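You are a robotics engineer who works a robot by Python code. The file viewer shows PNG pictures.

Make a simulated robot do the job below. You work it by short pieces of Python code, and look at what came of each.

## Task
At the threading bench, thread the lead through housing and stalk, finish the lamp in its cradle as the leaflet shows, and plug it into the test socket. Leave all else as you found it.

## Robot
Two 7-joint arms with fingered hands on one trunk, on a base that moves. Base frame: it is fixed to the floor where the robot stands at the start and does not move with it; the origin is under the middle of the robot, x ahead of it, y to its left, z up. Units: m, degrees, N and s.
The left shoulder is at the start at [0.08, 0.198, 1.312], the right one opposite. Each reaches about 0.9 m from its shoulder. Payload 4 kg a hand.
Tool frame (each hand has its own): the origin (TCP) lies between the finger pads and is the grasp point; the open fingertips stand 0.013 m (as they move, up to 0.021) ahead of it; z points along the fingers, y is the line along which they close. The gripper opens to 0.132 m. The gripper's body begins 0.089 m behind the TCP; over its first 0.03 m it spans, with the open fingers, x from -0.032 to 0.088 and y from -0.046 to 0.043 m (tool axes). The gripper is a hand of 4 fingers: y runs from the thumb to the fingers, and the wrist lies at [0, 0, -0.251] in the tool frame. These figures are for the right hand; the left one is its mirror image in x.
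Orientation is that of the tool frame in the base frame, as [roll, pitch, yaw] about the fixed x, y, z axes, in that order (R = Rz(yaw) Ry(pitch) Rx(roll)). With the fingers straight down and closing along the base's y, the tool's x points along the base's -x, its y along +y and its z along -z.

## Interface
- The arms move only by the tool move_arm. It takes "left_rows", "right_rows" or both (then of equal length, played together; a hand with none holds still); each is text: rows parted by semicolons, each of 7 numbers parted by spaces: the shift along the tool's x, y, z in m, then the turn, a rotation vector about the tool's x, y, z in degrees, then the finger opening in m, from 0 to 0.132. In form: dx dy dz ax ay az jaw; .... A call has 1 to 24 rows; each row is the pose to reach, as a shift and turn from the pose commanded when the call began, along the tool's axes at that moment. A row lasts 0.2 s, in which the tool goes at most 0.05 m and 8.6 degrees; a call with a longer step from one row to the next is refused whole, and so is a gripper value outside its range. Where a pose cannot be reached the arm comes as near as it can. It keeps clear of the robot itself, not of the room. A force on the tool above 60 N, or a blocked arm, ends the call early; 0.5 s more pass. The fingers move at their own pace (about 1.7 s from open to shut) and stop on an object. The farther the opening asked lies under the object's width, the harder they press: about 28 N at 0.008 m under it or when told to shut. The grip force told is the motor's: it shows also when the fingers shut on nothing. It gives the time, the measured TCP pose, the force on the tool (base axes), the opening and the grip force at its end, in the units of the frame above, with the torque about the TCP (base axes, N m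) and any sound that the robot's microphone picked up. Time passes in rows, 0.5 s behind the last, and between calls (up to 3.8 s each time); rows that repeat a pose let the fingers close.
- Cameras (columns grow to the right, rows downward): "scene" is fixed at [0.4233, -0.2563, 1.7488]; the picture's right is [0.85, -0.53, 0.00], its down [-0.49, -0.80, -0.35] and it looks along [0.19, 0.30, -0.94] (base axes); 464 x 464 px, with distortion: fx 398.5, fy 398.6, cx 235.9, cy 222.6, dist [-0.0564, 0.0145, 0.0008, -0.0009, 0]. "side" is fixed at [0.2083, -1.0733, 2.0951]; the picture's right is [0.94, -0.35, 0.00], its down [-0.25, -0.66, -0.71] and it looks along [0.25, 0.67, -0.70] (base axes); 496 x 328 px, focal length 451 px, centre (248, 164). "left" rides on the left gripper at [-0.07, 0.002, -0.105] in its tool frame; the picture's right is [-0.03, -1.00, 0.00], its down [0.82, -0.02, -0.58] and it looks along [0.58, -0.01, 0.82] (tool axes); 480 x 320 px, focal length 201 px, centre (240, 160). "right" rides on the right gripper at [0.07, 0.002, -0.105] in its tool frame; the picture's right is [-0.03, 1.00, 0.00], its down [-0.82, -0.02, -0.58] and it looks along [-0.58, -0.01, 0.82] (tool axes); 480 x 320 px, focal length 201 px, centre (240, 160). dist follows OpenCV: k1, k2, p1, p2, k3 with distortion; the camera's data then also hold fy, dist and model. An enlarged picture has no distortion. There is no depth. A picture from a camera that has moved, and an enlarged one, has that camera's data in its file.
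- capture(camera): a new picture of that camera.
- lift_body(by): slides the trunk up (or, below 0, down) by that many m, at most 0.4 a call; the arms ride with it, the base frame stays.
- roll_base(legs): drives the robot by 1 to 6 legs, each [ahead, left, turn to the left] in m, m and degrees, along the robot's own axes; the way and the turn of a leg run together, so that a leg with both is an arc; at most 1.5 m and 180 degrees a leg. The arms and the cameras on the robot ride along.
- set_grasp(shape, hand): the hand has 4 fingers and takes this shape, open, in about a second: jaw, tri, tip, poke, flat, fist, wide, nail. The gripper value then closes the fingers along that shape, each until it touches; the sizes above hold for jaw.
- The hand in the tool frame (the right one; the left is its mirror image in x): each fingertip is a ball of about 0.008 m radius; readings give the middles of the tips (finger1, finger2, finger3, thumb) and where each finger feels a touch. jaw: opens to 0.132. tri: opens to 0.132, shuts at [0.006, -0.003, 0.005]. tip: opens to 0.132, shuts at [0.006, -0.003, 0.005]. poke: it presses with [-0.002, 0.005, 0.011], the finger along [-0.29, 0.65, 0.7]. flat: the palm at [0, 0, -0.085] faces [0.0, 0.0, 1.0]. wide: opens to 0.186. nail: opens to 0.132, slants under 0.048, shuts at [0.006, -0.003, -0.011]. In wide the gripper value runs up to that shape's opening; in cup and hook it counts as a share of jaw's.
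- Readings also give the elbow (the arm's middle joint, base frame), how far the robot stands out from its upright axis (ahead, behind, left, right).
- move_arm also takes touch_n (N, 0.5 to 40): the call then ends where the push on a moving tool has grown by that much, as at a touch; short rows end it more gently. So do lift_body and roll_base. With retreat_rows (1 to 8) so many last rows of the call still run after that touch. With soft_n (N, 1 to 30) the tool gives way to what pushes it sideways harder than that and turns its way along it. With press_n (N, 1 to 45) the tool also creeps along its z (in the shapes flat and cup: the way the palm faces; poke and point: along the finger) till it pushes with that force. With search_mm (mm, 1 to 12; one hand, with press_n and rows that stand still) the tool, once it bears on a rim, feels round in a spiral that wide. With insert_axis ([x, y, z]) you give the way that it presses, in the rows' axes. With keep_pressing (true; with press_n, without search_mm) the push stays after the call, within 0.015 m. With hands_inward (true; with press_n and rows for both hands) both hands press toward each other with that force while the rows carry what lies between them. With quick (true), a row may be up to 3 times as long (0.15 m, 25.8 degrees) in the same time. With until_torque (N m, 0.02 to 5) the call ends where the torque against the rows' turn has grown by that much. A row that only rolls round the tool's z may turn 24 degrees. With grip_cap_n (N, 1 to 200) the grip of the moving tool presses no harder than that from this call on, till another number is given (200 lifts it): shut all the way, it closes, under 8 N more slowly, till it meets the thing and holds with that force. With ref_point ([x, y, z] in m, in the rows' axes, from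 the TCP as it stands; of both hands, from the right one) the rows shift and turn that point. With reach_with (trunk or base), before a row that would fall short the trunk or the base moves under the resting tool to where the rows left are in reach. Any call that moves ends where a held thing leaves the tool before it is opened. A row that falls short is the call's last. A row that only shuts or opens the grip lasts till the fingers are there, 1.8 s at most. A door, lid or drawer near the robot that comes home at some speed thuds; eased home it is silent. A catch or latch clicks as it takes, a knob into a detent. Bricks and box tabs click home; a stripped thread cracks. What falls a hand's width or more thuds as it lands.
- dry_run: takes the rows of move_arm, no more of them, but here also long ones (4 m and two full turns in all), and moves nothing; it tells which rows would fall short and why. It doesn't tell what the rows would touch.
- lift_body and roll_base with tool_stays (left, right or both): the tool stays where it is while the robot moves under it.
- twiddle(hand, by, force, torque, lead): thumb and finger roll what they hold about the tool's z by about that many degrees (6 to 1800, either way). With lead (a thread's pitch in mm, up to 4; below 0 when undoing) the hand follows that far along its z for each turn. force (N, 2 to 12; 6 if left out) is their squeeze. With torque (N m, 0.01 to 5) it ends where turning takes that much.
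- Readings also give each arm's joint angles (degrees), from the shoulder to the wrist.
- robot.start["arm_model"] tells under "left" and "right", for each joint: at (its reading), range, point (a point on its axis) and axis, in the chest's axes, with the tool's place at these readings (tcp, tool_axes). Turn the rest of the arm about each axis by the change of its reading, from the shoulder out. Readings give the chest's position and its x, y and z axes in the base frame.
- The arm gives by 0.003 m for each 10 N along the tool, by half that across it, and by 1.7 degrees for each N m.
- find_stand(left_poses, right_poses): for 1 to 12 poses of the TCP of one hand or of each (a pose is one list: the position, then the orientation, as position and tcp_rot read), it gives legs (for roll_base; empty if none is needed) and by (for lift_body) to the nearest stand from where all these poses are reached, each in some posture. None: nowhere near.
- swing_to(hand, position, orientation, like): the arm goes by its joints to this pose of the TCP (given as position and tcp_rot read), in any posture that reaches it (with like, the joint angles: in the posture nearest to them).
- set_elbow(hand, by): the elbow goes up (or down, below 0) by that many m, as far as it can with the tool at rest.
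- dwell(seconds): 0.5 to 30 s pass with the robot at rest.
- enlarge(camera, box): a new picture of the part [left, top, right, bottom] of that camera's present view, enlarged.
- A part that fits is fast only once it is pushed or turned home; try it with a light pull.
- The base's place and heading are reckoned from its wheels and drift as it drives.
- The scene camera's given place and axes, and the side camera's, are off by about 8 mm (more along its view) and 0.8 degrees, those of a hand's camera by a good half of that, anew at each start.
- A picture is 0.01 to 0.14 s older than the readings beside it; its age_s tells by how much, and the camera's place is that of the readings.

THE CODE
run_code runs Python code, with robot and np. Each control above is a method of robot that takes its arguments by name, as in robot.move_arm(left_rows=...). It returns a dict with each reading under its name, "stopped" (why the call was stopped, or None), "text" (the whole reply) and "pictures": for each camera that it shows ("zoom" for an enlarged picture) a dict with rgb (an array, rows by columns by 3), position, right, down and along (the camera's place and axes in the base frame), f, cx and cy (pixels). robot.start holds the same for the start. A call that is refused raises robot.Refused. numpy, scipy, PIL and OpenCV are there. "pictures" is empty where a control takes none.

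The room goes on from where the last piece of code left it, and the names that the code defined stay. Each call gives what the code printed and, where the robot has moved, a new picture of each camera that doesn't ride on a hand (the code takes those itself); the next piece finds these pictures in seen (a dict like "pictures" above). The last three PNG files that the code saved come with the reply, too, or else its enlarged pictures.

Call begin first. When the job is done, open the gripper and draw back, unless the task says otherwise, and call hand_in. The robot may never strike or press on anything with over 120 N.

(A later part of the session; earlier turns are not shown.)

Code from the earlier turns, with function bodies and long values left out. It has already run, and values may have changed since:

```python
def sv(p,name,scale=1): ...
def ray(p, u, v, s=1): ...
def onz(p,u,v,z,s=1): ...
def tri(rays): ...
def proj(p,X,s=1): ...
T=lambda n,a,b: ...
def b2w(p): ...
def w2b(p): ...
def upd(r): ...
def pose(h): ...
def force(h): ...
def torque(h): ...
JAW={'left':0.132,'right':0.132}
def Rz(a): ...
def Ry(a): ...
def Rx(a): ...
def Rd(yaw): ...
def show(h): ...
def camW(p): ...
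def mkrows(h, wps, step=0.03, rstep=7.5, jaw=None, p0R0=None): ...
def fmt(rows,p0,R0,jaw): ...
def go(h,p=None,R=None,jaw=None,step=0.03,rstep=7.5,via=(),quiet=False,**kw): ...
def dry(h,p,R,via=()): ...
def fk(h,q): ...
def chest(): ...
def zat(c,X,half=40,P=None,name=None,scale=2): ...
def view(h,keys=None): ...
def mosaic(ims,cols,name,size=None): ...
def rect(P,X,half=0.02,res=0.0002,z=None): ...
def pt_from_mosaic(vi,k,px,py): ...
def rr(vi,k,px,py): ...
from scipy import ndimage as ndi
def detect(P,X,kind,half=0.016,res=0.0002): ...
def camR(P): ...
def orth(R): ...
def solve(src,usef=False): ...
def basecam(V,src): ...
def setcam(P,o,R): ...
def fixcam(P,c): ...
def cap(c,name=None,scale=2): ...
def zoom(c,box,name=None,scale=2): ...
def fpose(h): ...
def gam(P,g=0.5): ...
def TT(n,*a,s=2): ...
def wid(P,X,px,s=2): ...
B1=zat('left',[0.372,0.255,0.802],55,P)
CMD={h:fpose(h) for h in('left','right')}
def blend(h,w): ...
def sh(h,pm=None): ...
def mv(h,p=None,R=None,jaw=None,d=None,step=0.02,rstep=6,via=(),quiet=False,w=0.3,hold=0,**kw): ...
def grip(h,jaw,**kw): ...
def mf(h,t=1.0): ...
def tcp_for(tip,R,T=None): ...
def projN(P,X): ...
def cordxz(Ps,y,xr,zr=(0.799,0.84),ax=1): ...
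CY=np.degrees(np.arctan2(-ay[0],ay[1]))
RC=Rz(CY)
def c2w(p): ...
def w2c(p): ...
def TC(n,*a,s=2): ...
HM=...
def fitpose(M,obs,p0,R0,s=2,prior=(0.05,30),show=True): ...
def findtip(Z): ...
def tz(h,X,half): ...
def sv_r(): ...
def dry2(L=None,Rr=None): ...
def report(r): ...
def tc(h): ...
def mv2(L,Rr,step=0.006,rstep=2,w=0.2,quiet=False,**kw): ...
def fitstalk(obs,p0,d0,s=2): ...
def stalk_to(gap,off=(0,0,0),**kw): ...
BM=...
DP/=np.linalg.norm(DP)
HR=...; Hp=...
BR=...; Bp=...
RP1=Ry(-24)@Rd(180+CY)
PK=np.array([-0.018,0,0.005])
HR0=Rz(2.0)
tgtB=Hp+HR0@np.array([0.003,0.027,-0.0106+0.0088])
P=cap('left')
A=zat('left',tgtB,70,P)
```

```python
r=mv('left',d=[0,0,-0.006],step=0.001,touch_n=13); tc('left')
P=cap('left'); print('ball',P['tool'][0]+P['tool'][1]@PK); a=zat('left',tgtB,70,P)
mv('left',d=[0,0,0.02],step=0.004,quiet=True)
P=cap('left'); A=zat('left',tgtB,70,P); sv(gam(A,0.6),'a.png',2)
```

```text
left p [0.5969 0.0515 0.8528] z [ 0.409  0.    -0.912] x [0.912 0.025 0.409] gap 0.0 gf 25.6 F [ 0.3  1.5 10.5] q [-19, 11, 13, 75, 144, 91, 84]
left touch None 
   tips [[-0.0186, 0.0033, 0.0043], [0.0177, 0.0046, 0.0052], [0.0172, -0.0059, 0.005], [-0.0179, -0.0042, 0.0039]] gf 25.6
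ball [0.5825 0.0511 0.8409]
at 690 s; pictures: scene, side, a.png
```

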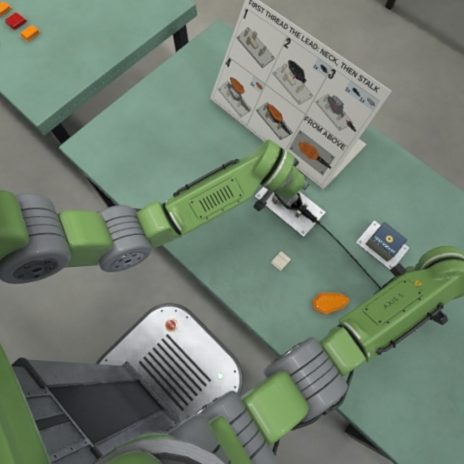

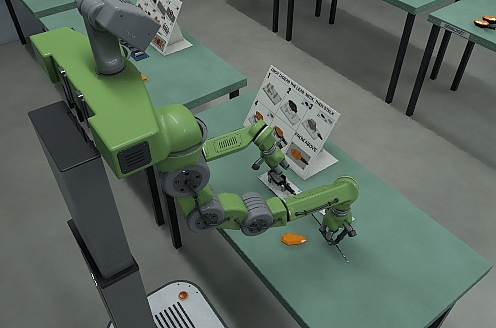

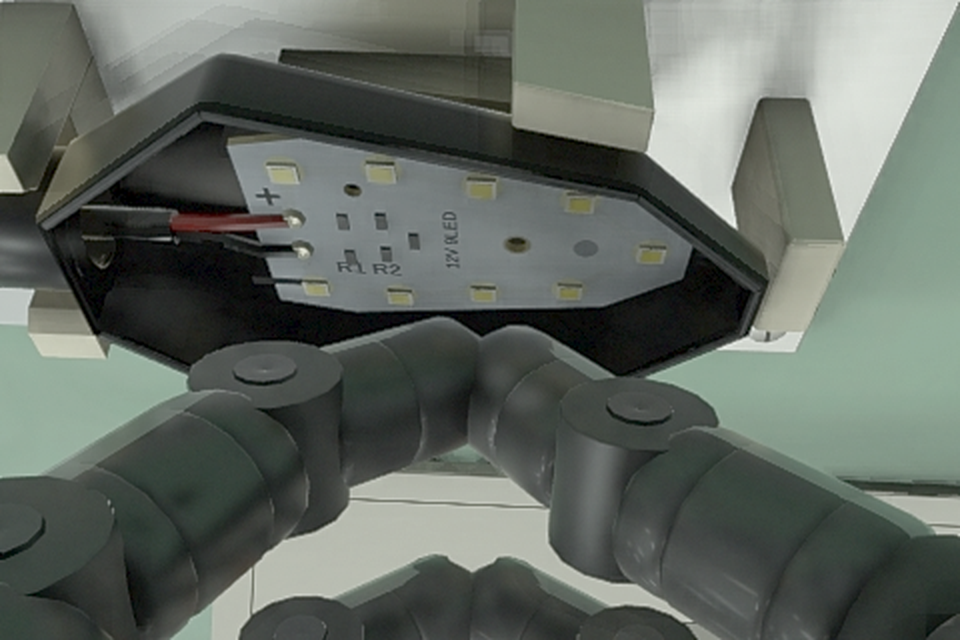

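```python
def lookH(name='a.png'):
    mv('left',[0.585,0.05,0.885],step=0.012,quiet=True)
    mv('left',c2w([-0.001,-0.01,0.872]),Rd(90+CY),jaw=0.07,step=0.012,quiet=True)
    P=cap('left'); A=zoom('left',[120,0,360,160]); sv(gam(A,0.6),name,2); return A
A1=A
A=lookH()
```

```text
at 695 s; pictures: scene, side, a.png
```

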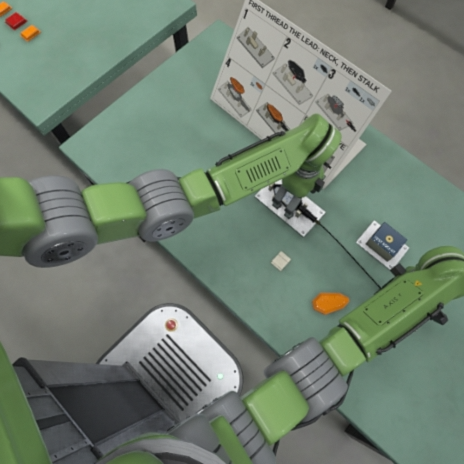

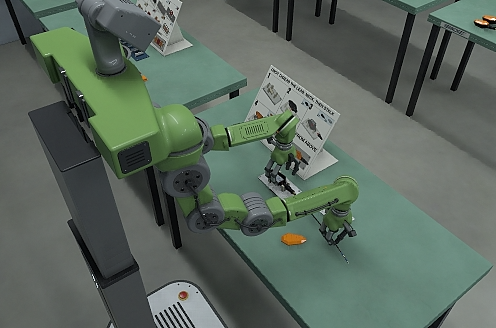

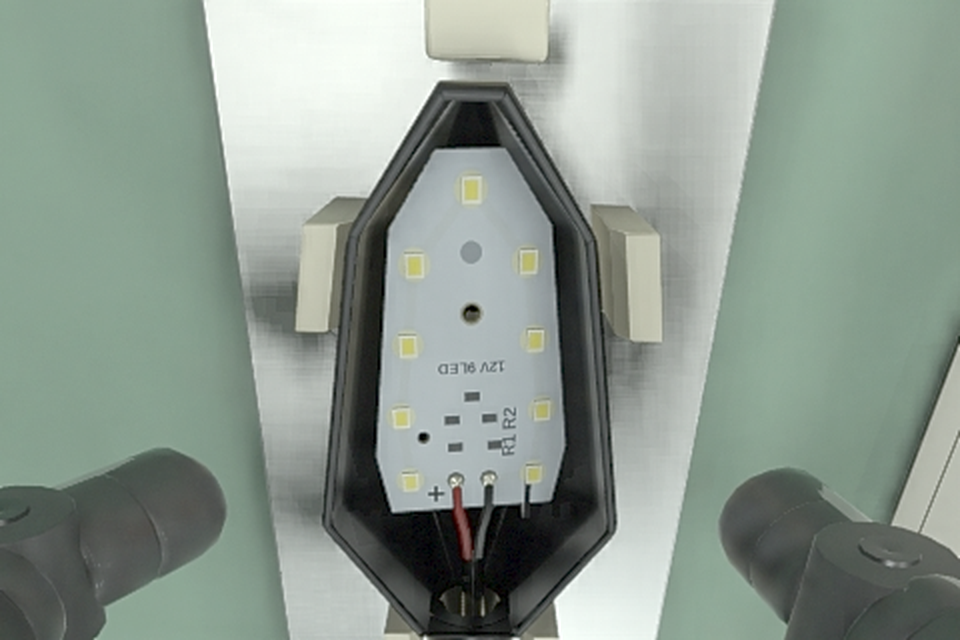

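```python
Hp,HR=fitpose(HM,[('wn',A,323,522),('wf',A,616,532),('rn',A,420,635),('rf',A,520,637),('fn',A,346,237),('ff',A,597,242),('tn',A,439,82),('tf',A,509,83),('wn',A1,200,104),('fn',A1,640,185),('tn',A1,769,283),('tf',A1,750,335),('rn',A1,38,221)],c2w([0,-0.006,0.841]),RC,prior=(0.003,2))
print(w2c(Hp))
Bp,BR=fitpose(BM,[('rn',A,391,513),('rf',A,552,501),('wn',A,376,457),('wf',A,566,446),('hole',A,471,312),('fn',A,387,228),('ff',A,552,225),('tn',A,433,150),('tf',A,507,147),('rn',A1,228,143),('rf',A1,280,300),('wf',A1,356,312),('ff',A1,607,307),('tf',A1,682,280),('hole',A1,516,244)],Hp+HR@np.array([0,0,-0.01]),HR,prior=(0.02,50))
for k in('rn','rf','hole','tn','tf'): print(k,HR.T@(Bp+BR@np.array(BM[k])-Hp))
```

```text
pose [0.5792 0.0225 0.8406] zxy [ 2.1  0.4 -1.9] res [0.3 0.2 0.4 0.2 0.6 0.7 0.7 0.8 0.7 0.5 0.2 0.2 0.5]
[-0.0016 -0.0059  0.8406]
pose [0.5794 0.0214 0.8299] zxy [2.6 1.9 7.6] res [0.7 0.6 0.5 0.5 0.3 0.5 0.5 0.5 0.8 0.7 0.5 0.5 0.6 0.2 0.5]
rn [-0.0148 -0.0014 -0.0083]
rf [ 0.0143 -0.001  -0.0132]
hole [-0.0005  0.0332 -0.0098]
tn [-0.0056  0.0554 -0.0083]
tf [ 0.0043  0.0555 -0.01  ]
at 695 s; pictures: none, as the robot has not moved
```

```python
def leds(P):
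    f=P['rgb'].astype(float); m=(f[...,0]-f[...,2]>38)&(f[...,1]-f[...,2]>38)&(f[...,0]>0.85*f[...,1])&(f[...,0]>75)&(f[...,1]>0.85*f[...,0])
    m=ndi.binary_opening(m); lab,k=ndi.label(m); out=[]
    for i in range(1,k+1):
        n=(lab==i).sum()
        if n>=12: cy,cx=ndi.center_of_mass(lab==i); out.append((cx+0.5,cy+0.5,n))
    return out
L=leds(B1); print(len(L))
o=(onz(B1,289,255,0.802,2)+onz(B1,410,478,0.802,2))/2; yv=(onz(B1,776,48,0.802,2)+onz(B1,805,145,0.802,2))/2-o; yv/=np.linalg.norm(yv); xv=np.cross(yv,[0,0,1])
LM=np.array([[ (onz(B1,u,v,0.8028)-o)@xv,(onz(B1,u,v,0.8028)-o)@yv,0.0008] for u,v,n in L]); print(LM)
def fitboard(P,p0,R0):
    L=leds(P); uv=np.array([l[:2] for l in L]); p,R=p0,R0
    for it in range(3):
        obs=[]
        pr=np.array([proj(P,p+R@m) for m in LM]); dm=np.linalg.norm(pr[:,None]-uv[None],axis=2)
        for i in range(len(LM)):
            j=dm[i].argmin()
            if dm[:,j].argmin()==i and dm[i,j]<(25 if it==0 else 5): obs.append((i,P,*uv[j]))
        p,R=fitpose(dict(enumerate(LM)),obs,p,R,s=1,prior=(0.05,90),show=(it==2))
    return p,R
fitboard(A,Bp,BR); fitboard(A1,Bp,BR);
```

```text
9
[[-0.0088  0.0418  0.0008]
 [-0.0001  0.0517  0.0008]
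 [-0.0104  0.0299  0.0008]
 [-0.0122  0.018   0.0008]
 [ 0.0087  0.0418  0.0008]
 [-0.0112  0.006   0.0008]
 [ 0.0103  0.0299  0.0008]
 [ 0.0121  0.0179  0.0008]
 [ 0.0112  0.006   0.0008]]
pose [0.5796 0.0222 0.8318] zxy [2.6 2.8 9.5] res [0.1 0.1 0.1 0.  0.1 0.  0.1 0.1 0. ]
pose [0.5777 0.0213 0.8312] zxy [2.5 2.4 8.2] res [0. 0.]
at 695 s; pictures: none, as the robot has not moved
```

```python
import inspect
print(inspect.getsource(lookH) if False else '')
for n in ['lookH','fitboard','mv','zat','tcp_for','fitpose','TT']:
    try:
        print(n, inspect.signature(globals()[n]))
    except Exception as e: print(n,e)
P=lookH('top')
print(Bp,BR)
out=fitboard(P,Bp,BR)
print(out)
```

```text
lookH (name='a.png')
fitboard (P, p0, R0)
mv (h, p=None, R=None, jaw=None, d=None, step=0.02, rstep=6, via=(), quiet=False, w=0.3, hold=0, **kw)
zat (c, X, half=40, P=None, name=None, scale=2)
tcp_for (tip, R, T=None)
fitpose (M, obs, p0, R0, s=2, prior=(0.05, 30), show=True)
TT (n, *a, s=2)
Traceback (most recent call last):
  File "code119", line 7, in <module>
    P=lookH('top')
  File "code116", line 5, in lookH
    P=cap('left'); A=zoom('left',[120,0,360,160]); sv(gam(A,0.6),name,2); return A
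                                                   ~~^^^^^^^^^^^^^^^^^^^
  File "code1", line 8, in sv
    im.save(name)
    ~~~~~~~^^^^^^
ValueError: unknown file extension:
at 697 s; pictures: scene, side, 1190_zoom.png
```

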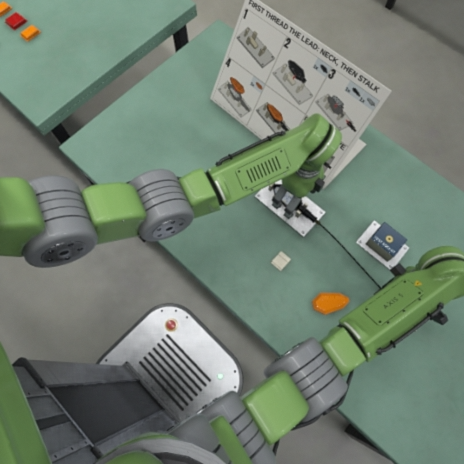

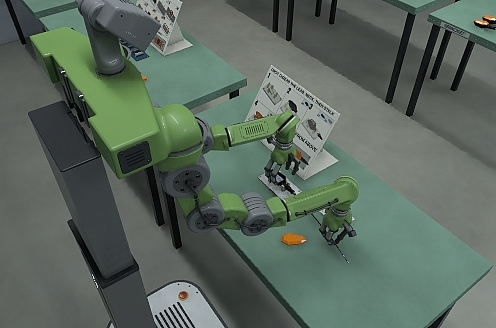

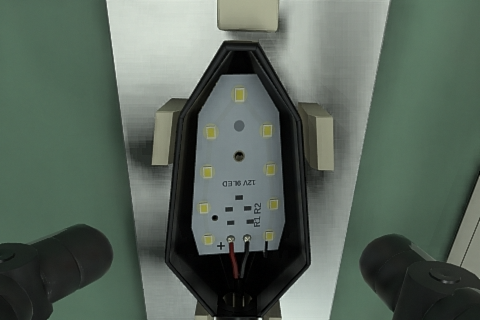

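```python
P=lookH('top.png')
print(Bp,BR)
out=fitboard(P,Bp,BR)
print(out)
A=zoom('scene',[200,0,400,200]); sv(gam(A,0.9),'leaf.png',2)
A=zoom('side',[240,55,350,175]); sv(gam(A,0.9),'leaf2.png',2)
```

```text
[0.5794 0.0214 0.8299] [[ 0.9899 -0.0456  0.1339]
 [ 0.0497  0.9984 -0.0272]
 [-0.1325  0.0336  0.9906]]
pose [0.5796 0.0224 0.8308] zxy [2.8 2.8 9.4] res [0.1 0.1 0.1 0.1 0.1 0.1 0.1 0.  0. ]
(array([0.5796, 0.0224, 0.8308]), array([[ 0.9851, -0.0482,  0.1653],
       [ 0.0555,  0.9977, -0.0398],
       [-0.163 ,  0.0484,  0.9854]]))
at 699 s; pictures: scene, side, top.png, leaf.png, leaf2.png
```

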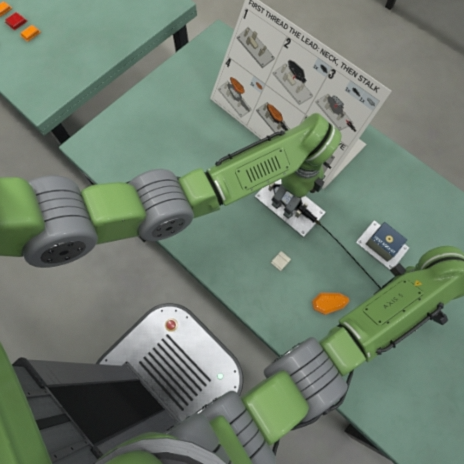

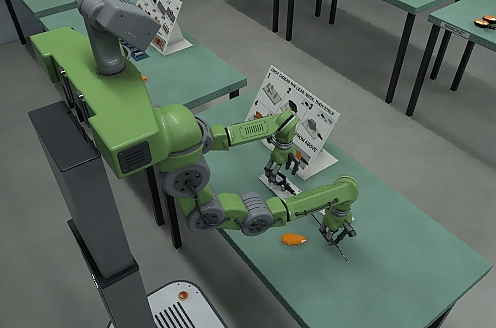

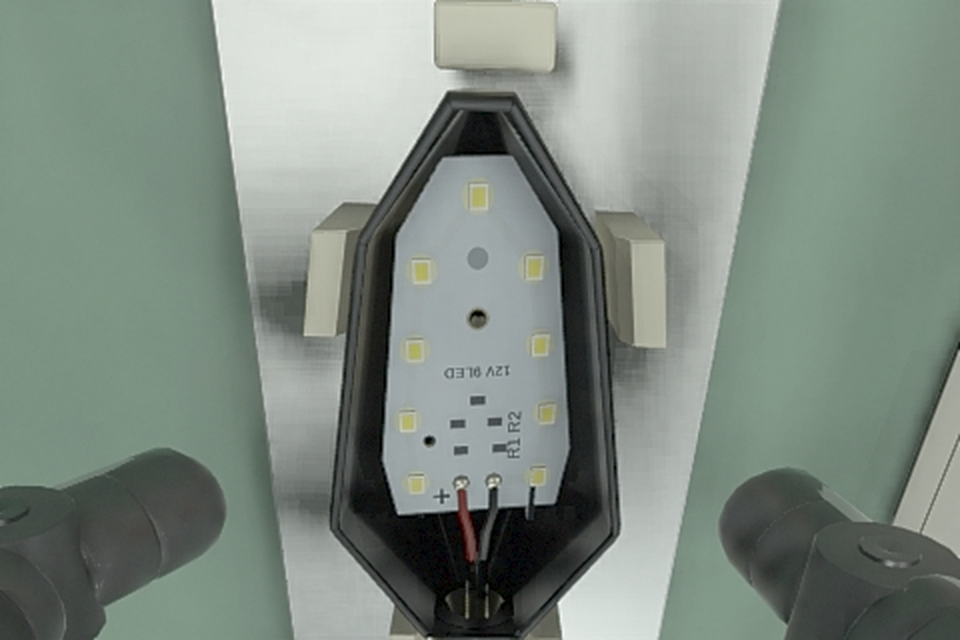

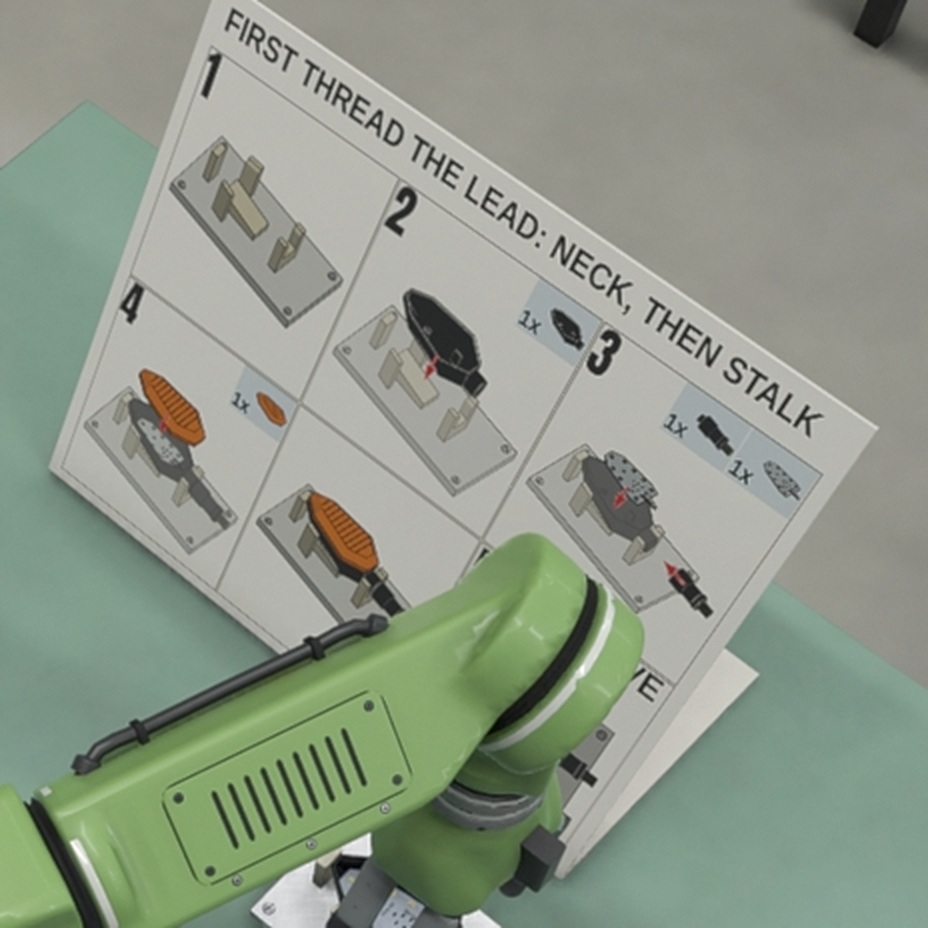

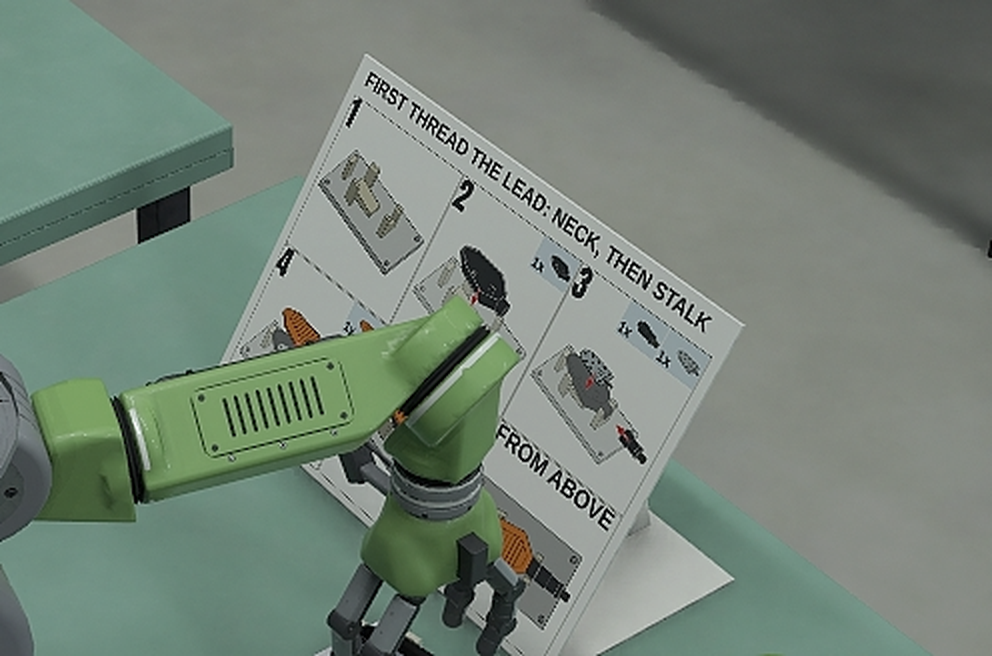

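```python
Bp,BR=out
RP2=Rz(CY)@Rx(-24)@Rd(90)
def hw(X,Y,z):
    q=Hp+HR@np.array([X,Y,0.]); q[2]=z; return q
print(Hp,HR)
pt=hw(0,0.024,0.875)
print(dry('left',tcp_for(pt,RP2,PK),RP2))
r=mv('left',tcp_for(pt,RP2,PK),RP2,jaw=0.0,hold=6,grip_cap_n=25)
sh('left'); print(tc('left'))
pt=hw(0,0.024,0.852)
r=mv('left',tcp_for(pt,RP2,PK),RP2,step=0.008,hold=3)
print(mf('left'))
A=cap('left','a.png',2)
A=zat('side',hw(0,0.024,0.84),25,name='b.png',scale=2)
```

```text
[0.5792 0.0225 0.8406] [[ 0.9988 -0.0374 -0.0323]
 [ 0.0371  0.9993 -0.0078]
 [ 0.0326  0.0066  0.9994]]
every row is in reach
left fingertips at the last pose, as now bent (base frame): [[0.7, 0.032, 0.876], [0.709, 0.001, 0.89], [0.791, 0.025, 0.891], [0.782, 0.057, 0.876]]
{'stopped': None, 'text': 'every row is in reach\nleft fingertips at the last pose, as now bent (base frame): [[0.7, 0.032, 0.876], [0.709, 0.001, 0.89], [0.791, 0.025, 0.891], [0.782, 0.057, 0.876]]', 'every row is in reach': '', 'left fingertips at the last pose, as now bent (base frame)': [[0.7, 0.032, 0.876], [0.709, 0.001, 0.89], [0.791, 0.025, 0.891], [0.782, 0.057, 0.876]], 'pictures': {}}
left p [0.5783 0.0326 0.8886] z [ 0.018 -0.405 -0.914] x [ 0.021 -0.914  0.405] gap 0.0 gf 0.1 F [ 0.3 -0.5 -0.5] q [-7, 20, 19, 62, 163, 118, -27]
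left p [0.5783 0.0326 0.8886] z [ 0.018 -0.405 -0.914] x [ 0.021 -0.914  0.405] gap 0.0 gf 0.1 F [ 0.3 -0.5 -0.5] q [-7, 20, 19, 62, 163, 118, -27]
left touch None 
   tips [[-0.0182, 0.0102, 0.0064], [0.0176, 0.01, 0.0058], [0.0177, -0.0105, 0.0046], [-0.0193, -0.0045, 0.006]] gf 0.1
None
  > left hand out of reach, approached as far as the arm can: row 3 (row 3: joint 5 at its end (1 is at the shoulder); short by 0.009 m and 0.0 degrees)
left p [0.578  0.0332 0.8729] z [ 0.018 -0.405 -0.914] x [ 0.02  -0.914  0.406] gap 0.0 gf 24.5 F [-0.6  0.2  0.4] q [-7, 21, 14, 64, 163, 118, -27]
[-0.114  -0.0011 -0.1   ]
at 704 s; pictures: scene, side, a.png, b.png
```

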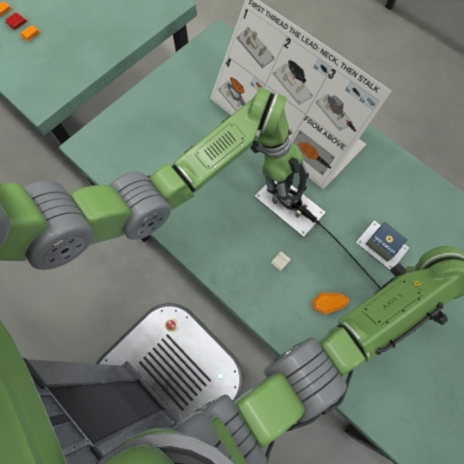

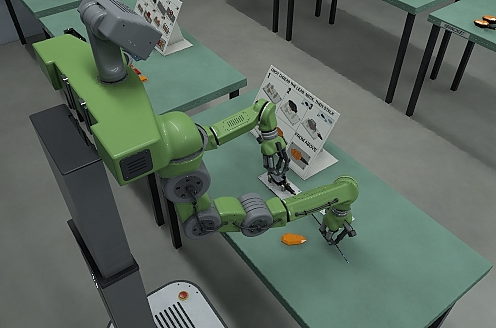

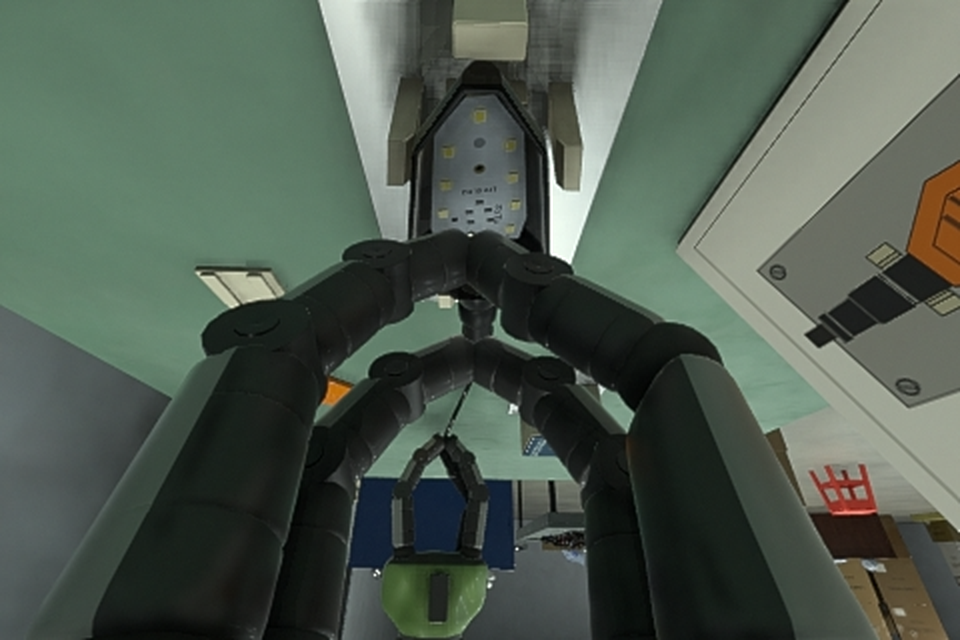

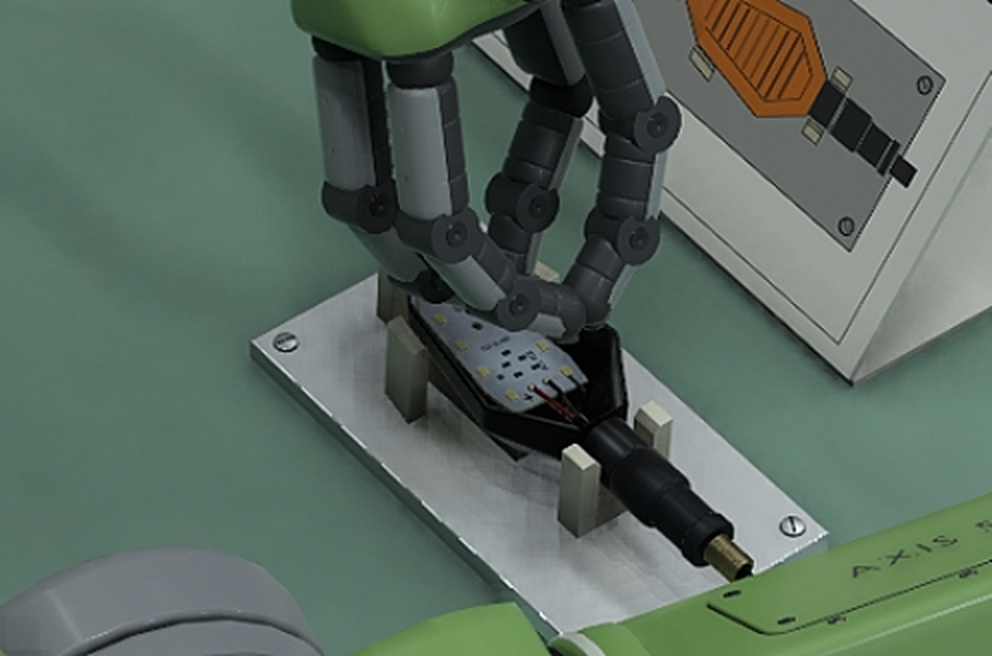

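```python
CMD['left']=(fpose('left')[0],CMD['left'][1]) if False else CMD['left']
print(CMD['left'], fpose('left'))
r=mv('left',d=[0,0,0.03])
pt=hw(-0.005,0.02,0.875)
r=mv('left',tcp_for(pt,RP1,PK),RP1)
pt=hw(-0.005,0.02,0.850)
r=mv('left',tcp_for(pt,RP1,PK),RP1,step=0.008,hold=3)
print(mf('left')); tc('left')
A=cap('left','a.png',2)
A=zat('side',hw(0,0.024,0.84),25,name='b.png',scale=2)
```

```text
(array([0.578 , 0.0332, 0.8729]), array([[ 0.0204, -0.9996,  0.0177],
       [-0.9138, -0.0258, -0.4054],
       [ 0.4057, -0.0079, -0.914 ]])) (array([0.5783, 0.0333, 0.8726]), array([[ 0.0205, -0.9996,  0.0175],
       [-0.9138, -0.0258, -0.4053],
       [ 0.4056, -0.0077, -0.914 ]]))
left p [0.5774 0.0329 0.9026] z [ 0.013 -0.409 -0.913] x [ 0.024 -0.912  0.409] gap 0.0 gf 25.0 F [-0.1 -0.3 -0.3] q [-7, 20, 18, 66, 160, 125, -29]
left p [0.5885 0.0429 0.8866] z [ 0.401 -0.001 -0.916] x [0.916 0.026 0.401] gap 0.0 gf 24.9 F [ 0.   0.  -1.2] q [-20, 10, 15, 83, 138, 105, 77]
left p [0.5882 0.0419 0.8626] z [ 0.401 -0.002 -0.916] x [0.916 0.023 0.401] gap 0.0 gf 24.8 F [-0.2  0.3 -0.5] q [-21, 10, 13, 81, 141, 100, 80]
[-0.1257  0.033   0.22  ]
left touch None 
   tips [[-0.0183, 0.0071, 0.0047], [0.0184, 0.0049, 0.0048], [0.0173, -0.0052, 0.0044], [-0.0178, -0.0034, 0.0049]] gf 24.6
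at 711 s; pictures: scene, side, a.png, b.png
```

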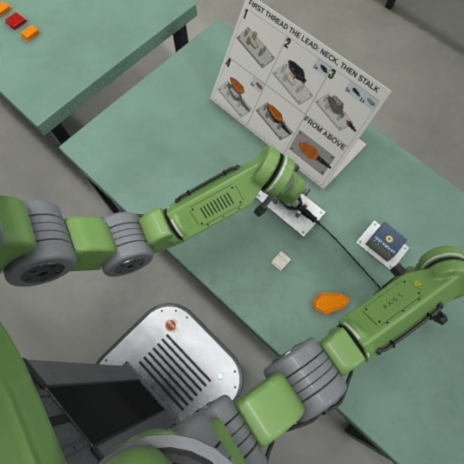

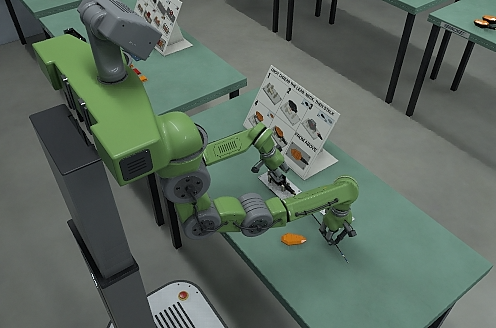

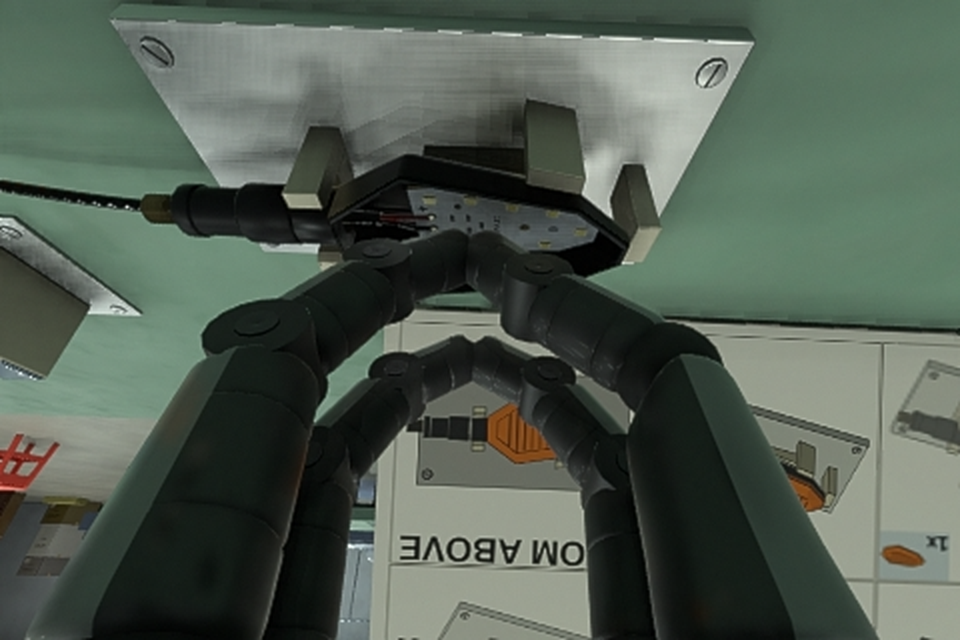

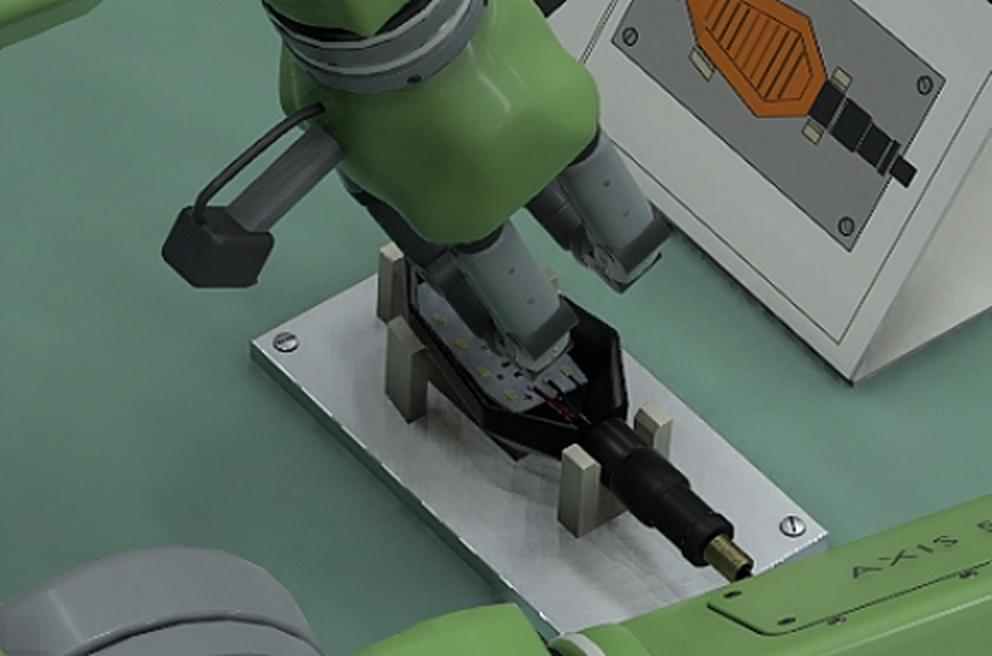

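```python
ims=[]
for z in [0.845,0.843,0.842,0.841,0.840]:
    r=mv('left',tcp_for(hw(-0.005,0.02,z),RP1,PK),RP1,step=0.002,hold=3,quiet=True)
    p,R=fpose('left')
    print(z,(p+R@PK).round(4),mf('left'))
    A=zoom('left',[160,70,340,150]); ims.append(gam(A,0.6))
tc('left')
mosaic(ims,2,'a.png',(640,284))
```

```text
0.845 [0.5731 0.043  0.8459] [ 0.2948 -0.098  -0.24  ]
0.843 [0.5729 0.0423 0.8424] [-0.0956 -0.0886 -0.01  ]
0.842 [0.5733 0.0429 0.8419] [ 0.3641 -0.1886  0.18  ]
0.841 [0.5743 0.0424 0.8407] [ 0.0082 -0.1262  0.25  ]
0.84 [0.5743 0.0417 0.8404] [-0.1069 -0.0133 -0.04  ]
left touch None 
   tips [[-0.0183, 0.0071, 0.0047], [0.0184, 0.0049, 0.0048], [0.0173, -0.0052, 0.0044], [-0.0178, -0.0034, 0.0049]] gf 25.2
at 721 s; pictures: scene, side, a.png
```

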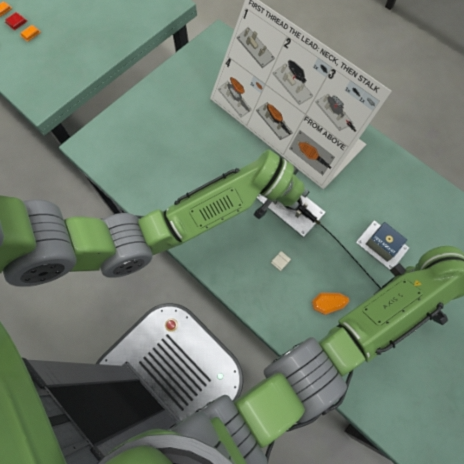

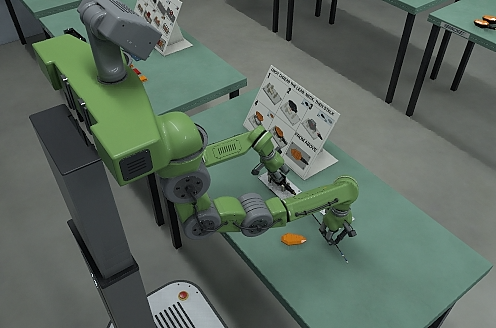

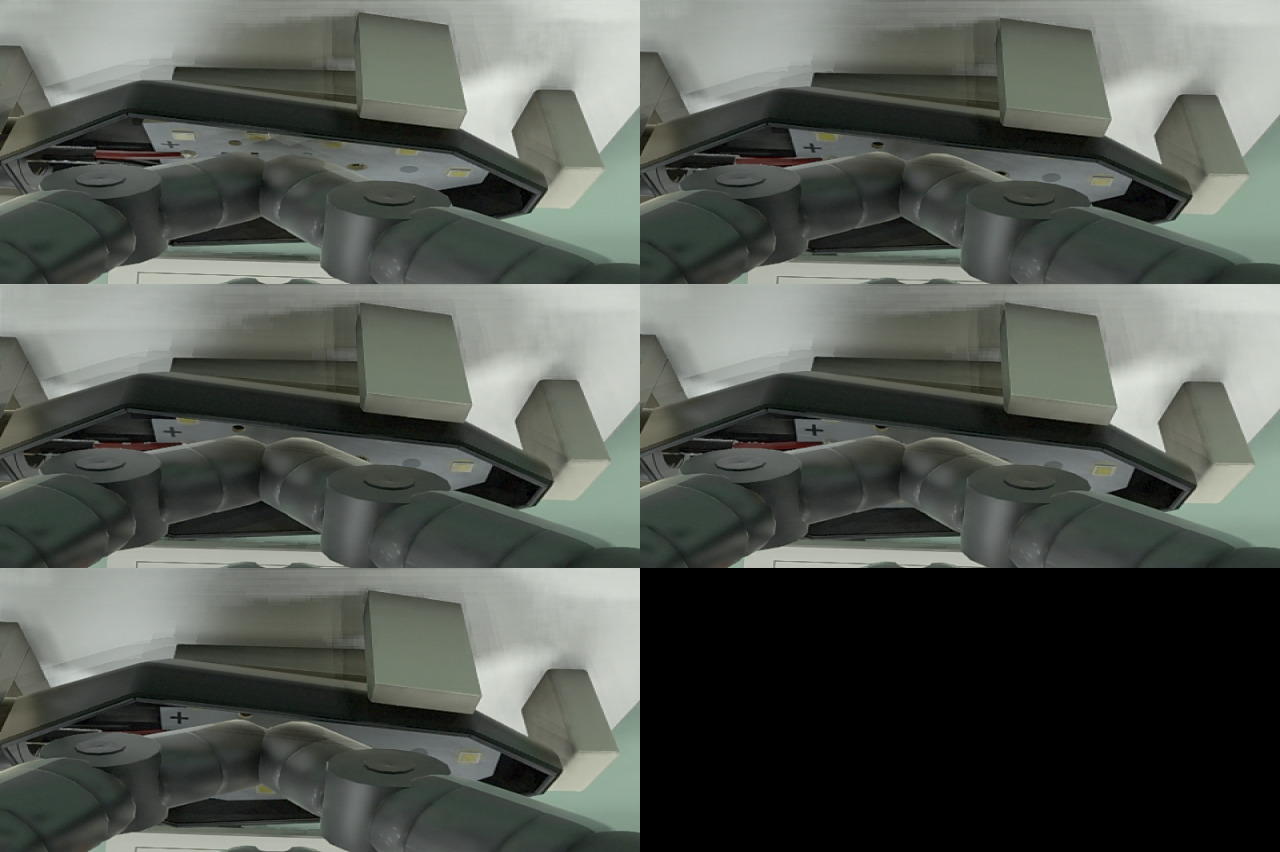

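```python
r=mv('left',d=[0,0,0.03],step=0.008)
P=lookH('top.png')
Bp,BR=fitboard(P,Bp,Rz(2.5))
print(HR.T@(Bp-Hp))
```

```text
left p [0.5875 0.0429 0.8811] z [ 0.407 -0.003 -0.913] x [0.913 0.025 0.407] gap 0.0 gf 25.0 F [ 0.3  0.5 -0.6] q [-21, 9, 15, 83, 139, 103, 78]
pose [0.5805 0.0236 0.8315] zxy [  2.1   2.8 -20.9] res [0.  0.1 0.  0.1 0.  0.  0.1 0.  0. ]
[ 0.001   0.001  -0.0091]
at 726 s; pictures: scene, side, top.png
```

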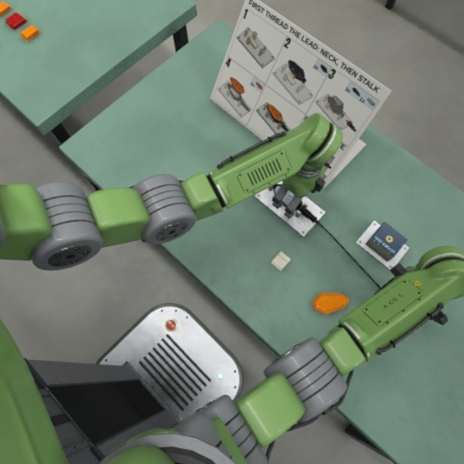

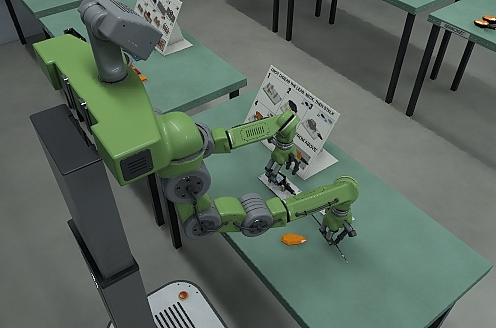

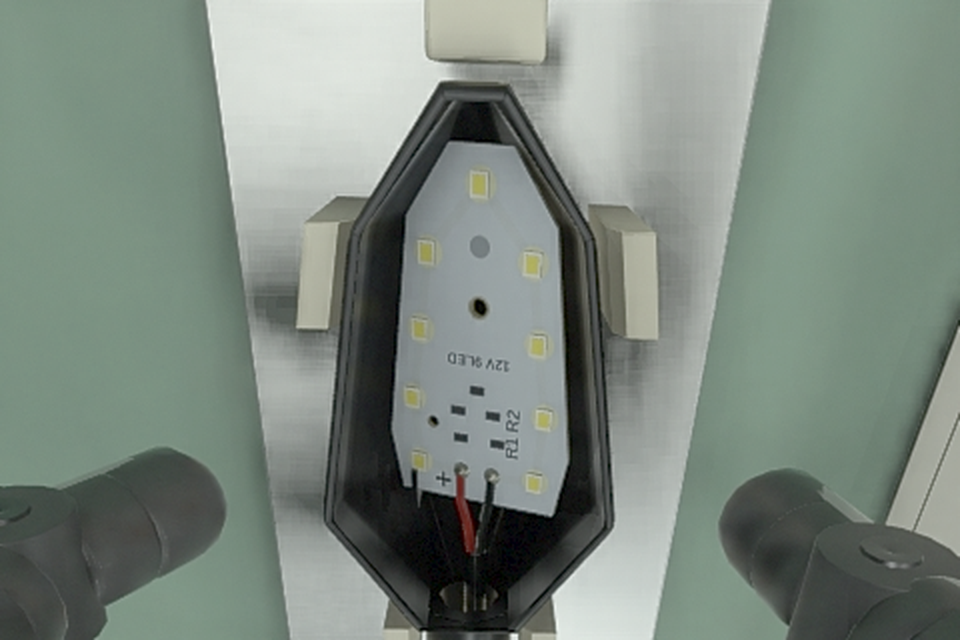

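```python
r=mv('left',tcp_for(hw(0.0,0.028,0.875),RP1,PK),RP1,jaw=0.0,hold=8,grip_cap_n=25)
r=mv('left',tcp_for(hw(0.0,0.028,0.851),RP1,PK),RP1,step=0.008,hold=3)
tc('left')
ims=[]
for z in [0.847,0.845,0.843,0.842,0.841,0.840,0.839,0.838]:
    r=mv('left',tcp_for(hw(0.0,0.028,z),RP1,PK),RP1,step=0.001,hold=3,quiet=True)
    p,R=fpose('left'); F=mf('left')
    print(z,(p+R@PK).round(4),(HR.T@(p+R@PK-Hp)).round(4),F)
    A=zoom('left',[160,70,340,150]); ims.append(gam(A,0.6))
    if F[2]>6: break
tc('left')
mosaic(ims,2,'a.png',(640,284))
```

```text
left p [0.5938 0.0509 0.8863] z [ 0.404  0.001 -0.915] x [0.914 0.029 0.404] gap 0.0003 gf 24.4 F [ 0.  -1.  -0.1] q [-19, 9, 16, 82, 139, 104, 77]
left p [0.5931 0.0518 0.8633] z [ 0.404  0.001 -0.915] x [0.914 0.029 0.404] gap 0.0003 gf 25.0 F [0.2 0.5 0.2] q [-19, 10, 14, 80, 141, 99, 80]
left touch None 
   tips [[-0.0183, 0.0058, 0.0047], [0.0184, 0.0041, 0.0035], [0.0178, -0.0052, 0.0042], [-0.018, -0.0035, 0.0047]] gf 25.0
0.847 [0.578  0.0508 0.8464] [0.     0.0284 0.0057] [-0.1511 -0.0637  0.08  ]
0.845 [0.5782 0.0507 0.8462] [0.0003 0.0283 0.0054] [ 0.0541 -0.1486 -0.05  ]
0.843 [0.5777 0.05   0.8424] [-0.0004  0.0275  0.0016] [-0.0178 -0.6983  0.57  ]
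0.842 [0.5777 0.05   0.8419] [-0.0004  0.0275  0.0011] [-0.1966  0.1963  0.72  ]
0.841 [0.5787 0.0492 0.8418] [0.0005 0.0267 0.001 ] [-0.3822 -0.1168  1.69  ]
0.84 [0.5775 0.0502 0.841 ] [-0.0006  0.0278  0.0002] [-0.6489 -0.1089  3.31  ]
0.839 [0.5784 0.0497 0.8408] [ 0.0002  0.0272 -0.    ] [-0.9165 -0.1834  5.18  ]
0.838 [0.5787 0.0501 0.8413] [0.0005 0.0276 0.0005] [-0.68  -1.331  8.8  ]
left touch None 
   tips [[-0.0175, 0.0074, 0.0045], [0.0175, 0.0045, 0.0045], [0.0177, -0.0049, 0.0041], [-0.0175, -0.0015, 0.0035]] gf 24.8
at 752 s; pictures: scene, side, a.png
```

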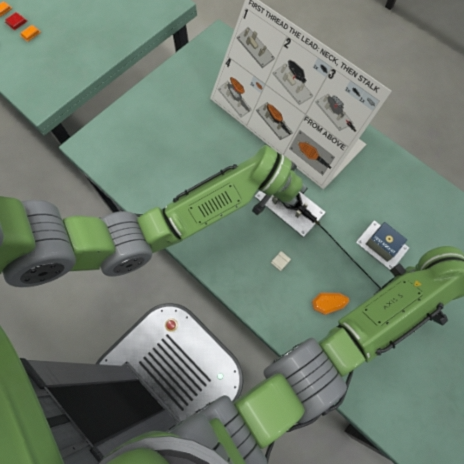

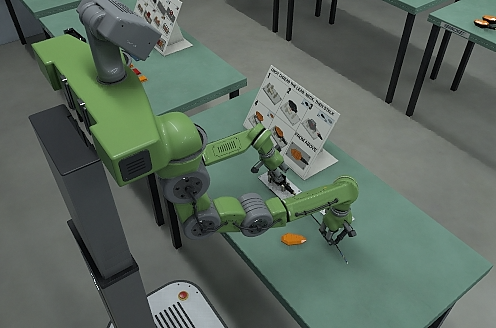

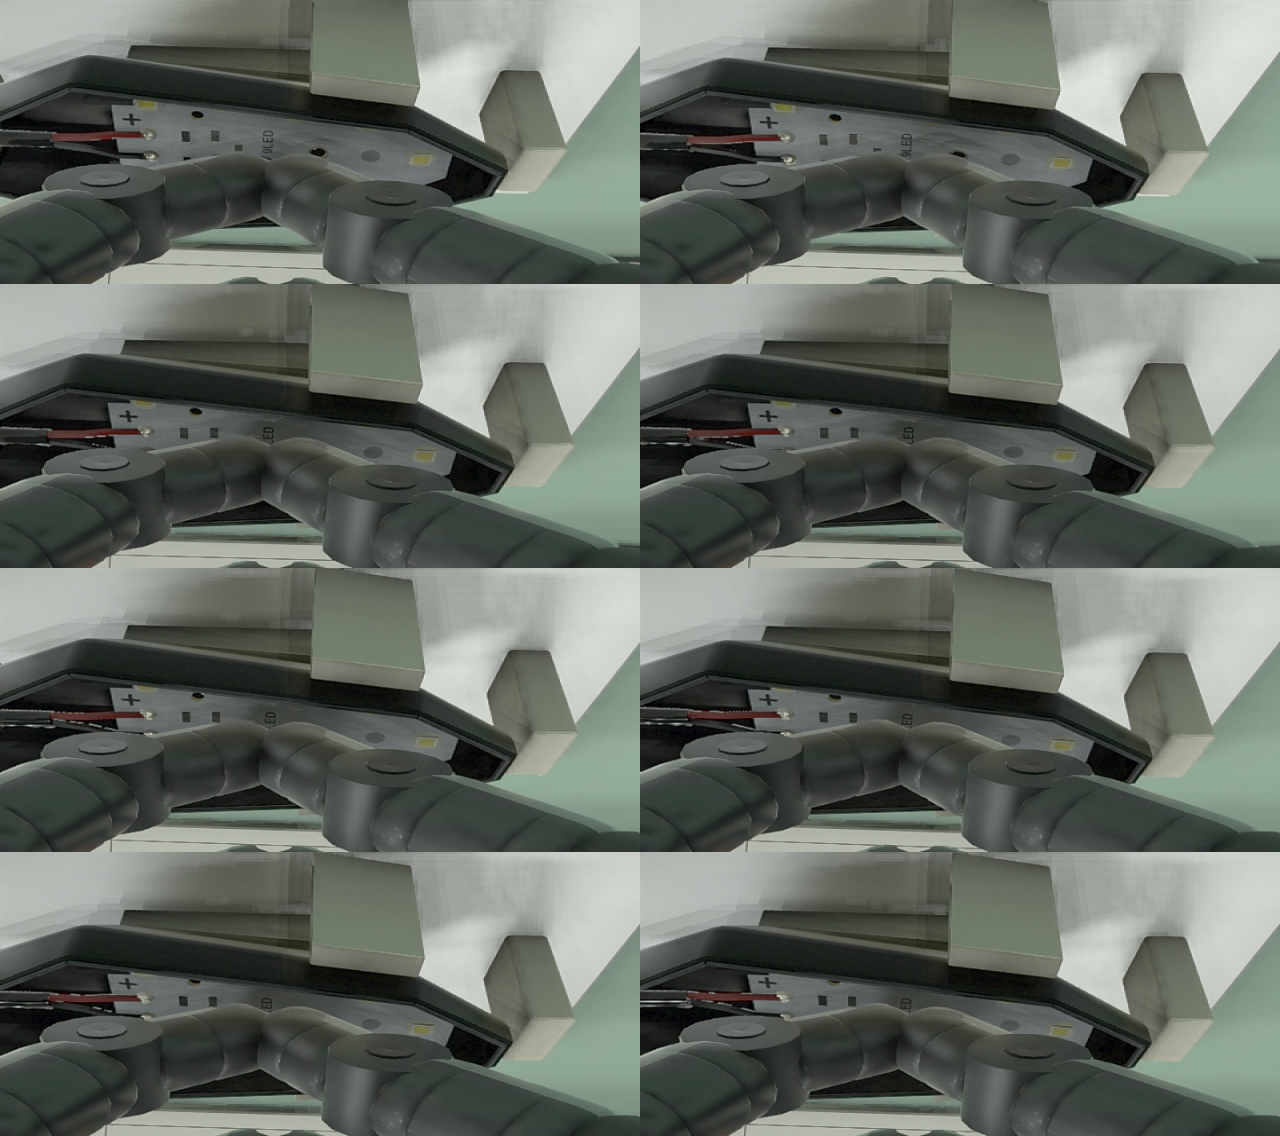

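```python
r=mv('left',d=[0,0,0.005],step=0.002,quiet=True)
r=mv('left',d=[0,0,0.03],step=0.008)
P=lookH('top.png')
Bp,BR=fitboard(P,Bp,Rz(2.5))
print(HR.T@(Bp-Hp))
```

```text
left p [0.5928 0.0523 0.8832] z [ 0.405 -0.001 -0.914] x [0.914 0.023 0.405] gap 0.0003 gf 24.8 F [-0.2  0.6  0.1] q [-19, 9, 16, 82, 139, 103, 77]
pose [0.5812 0.0237 0.8311] zxy [  0.8   3.  -18.5] res [0.1 0.1 0.  0.1 0.  0.1 0.  0.  0. ]
[ 0.0017  0.0011 -0.0096]
at 759 s; pictures: scene, side, top.png
```

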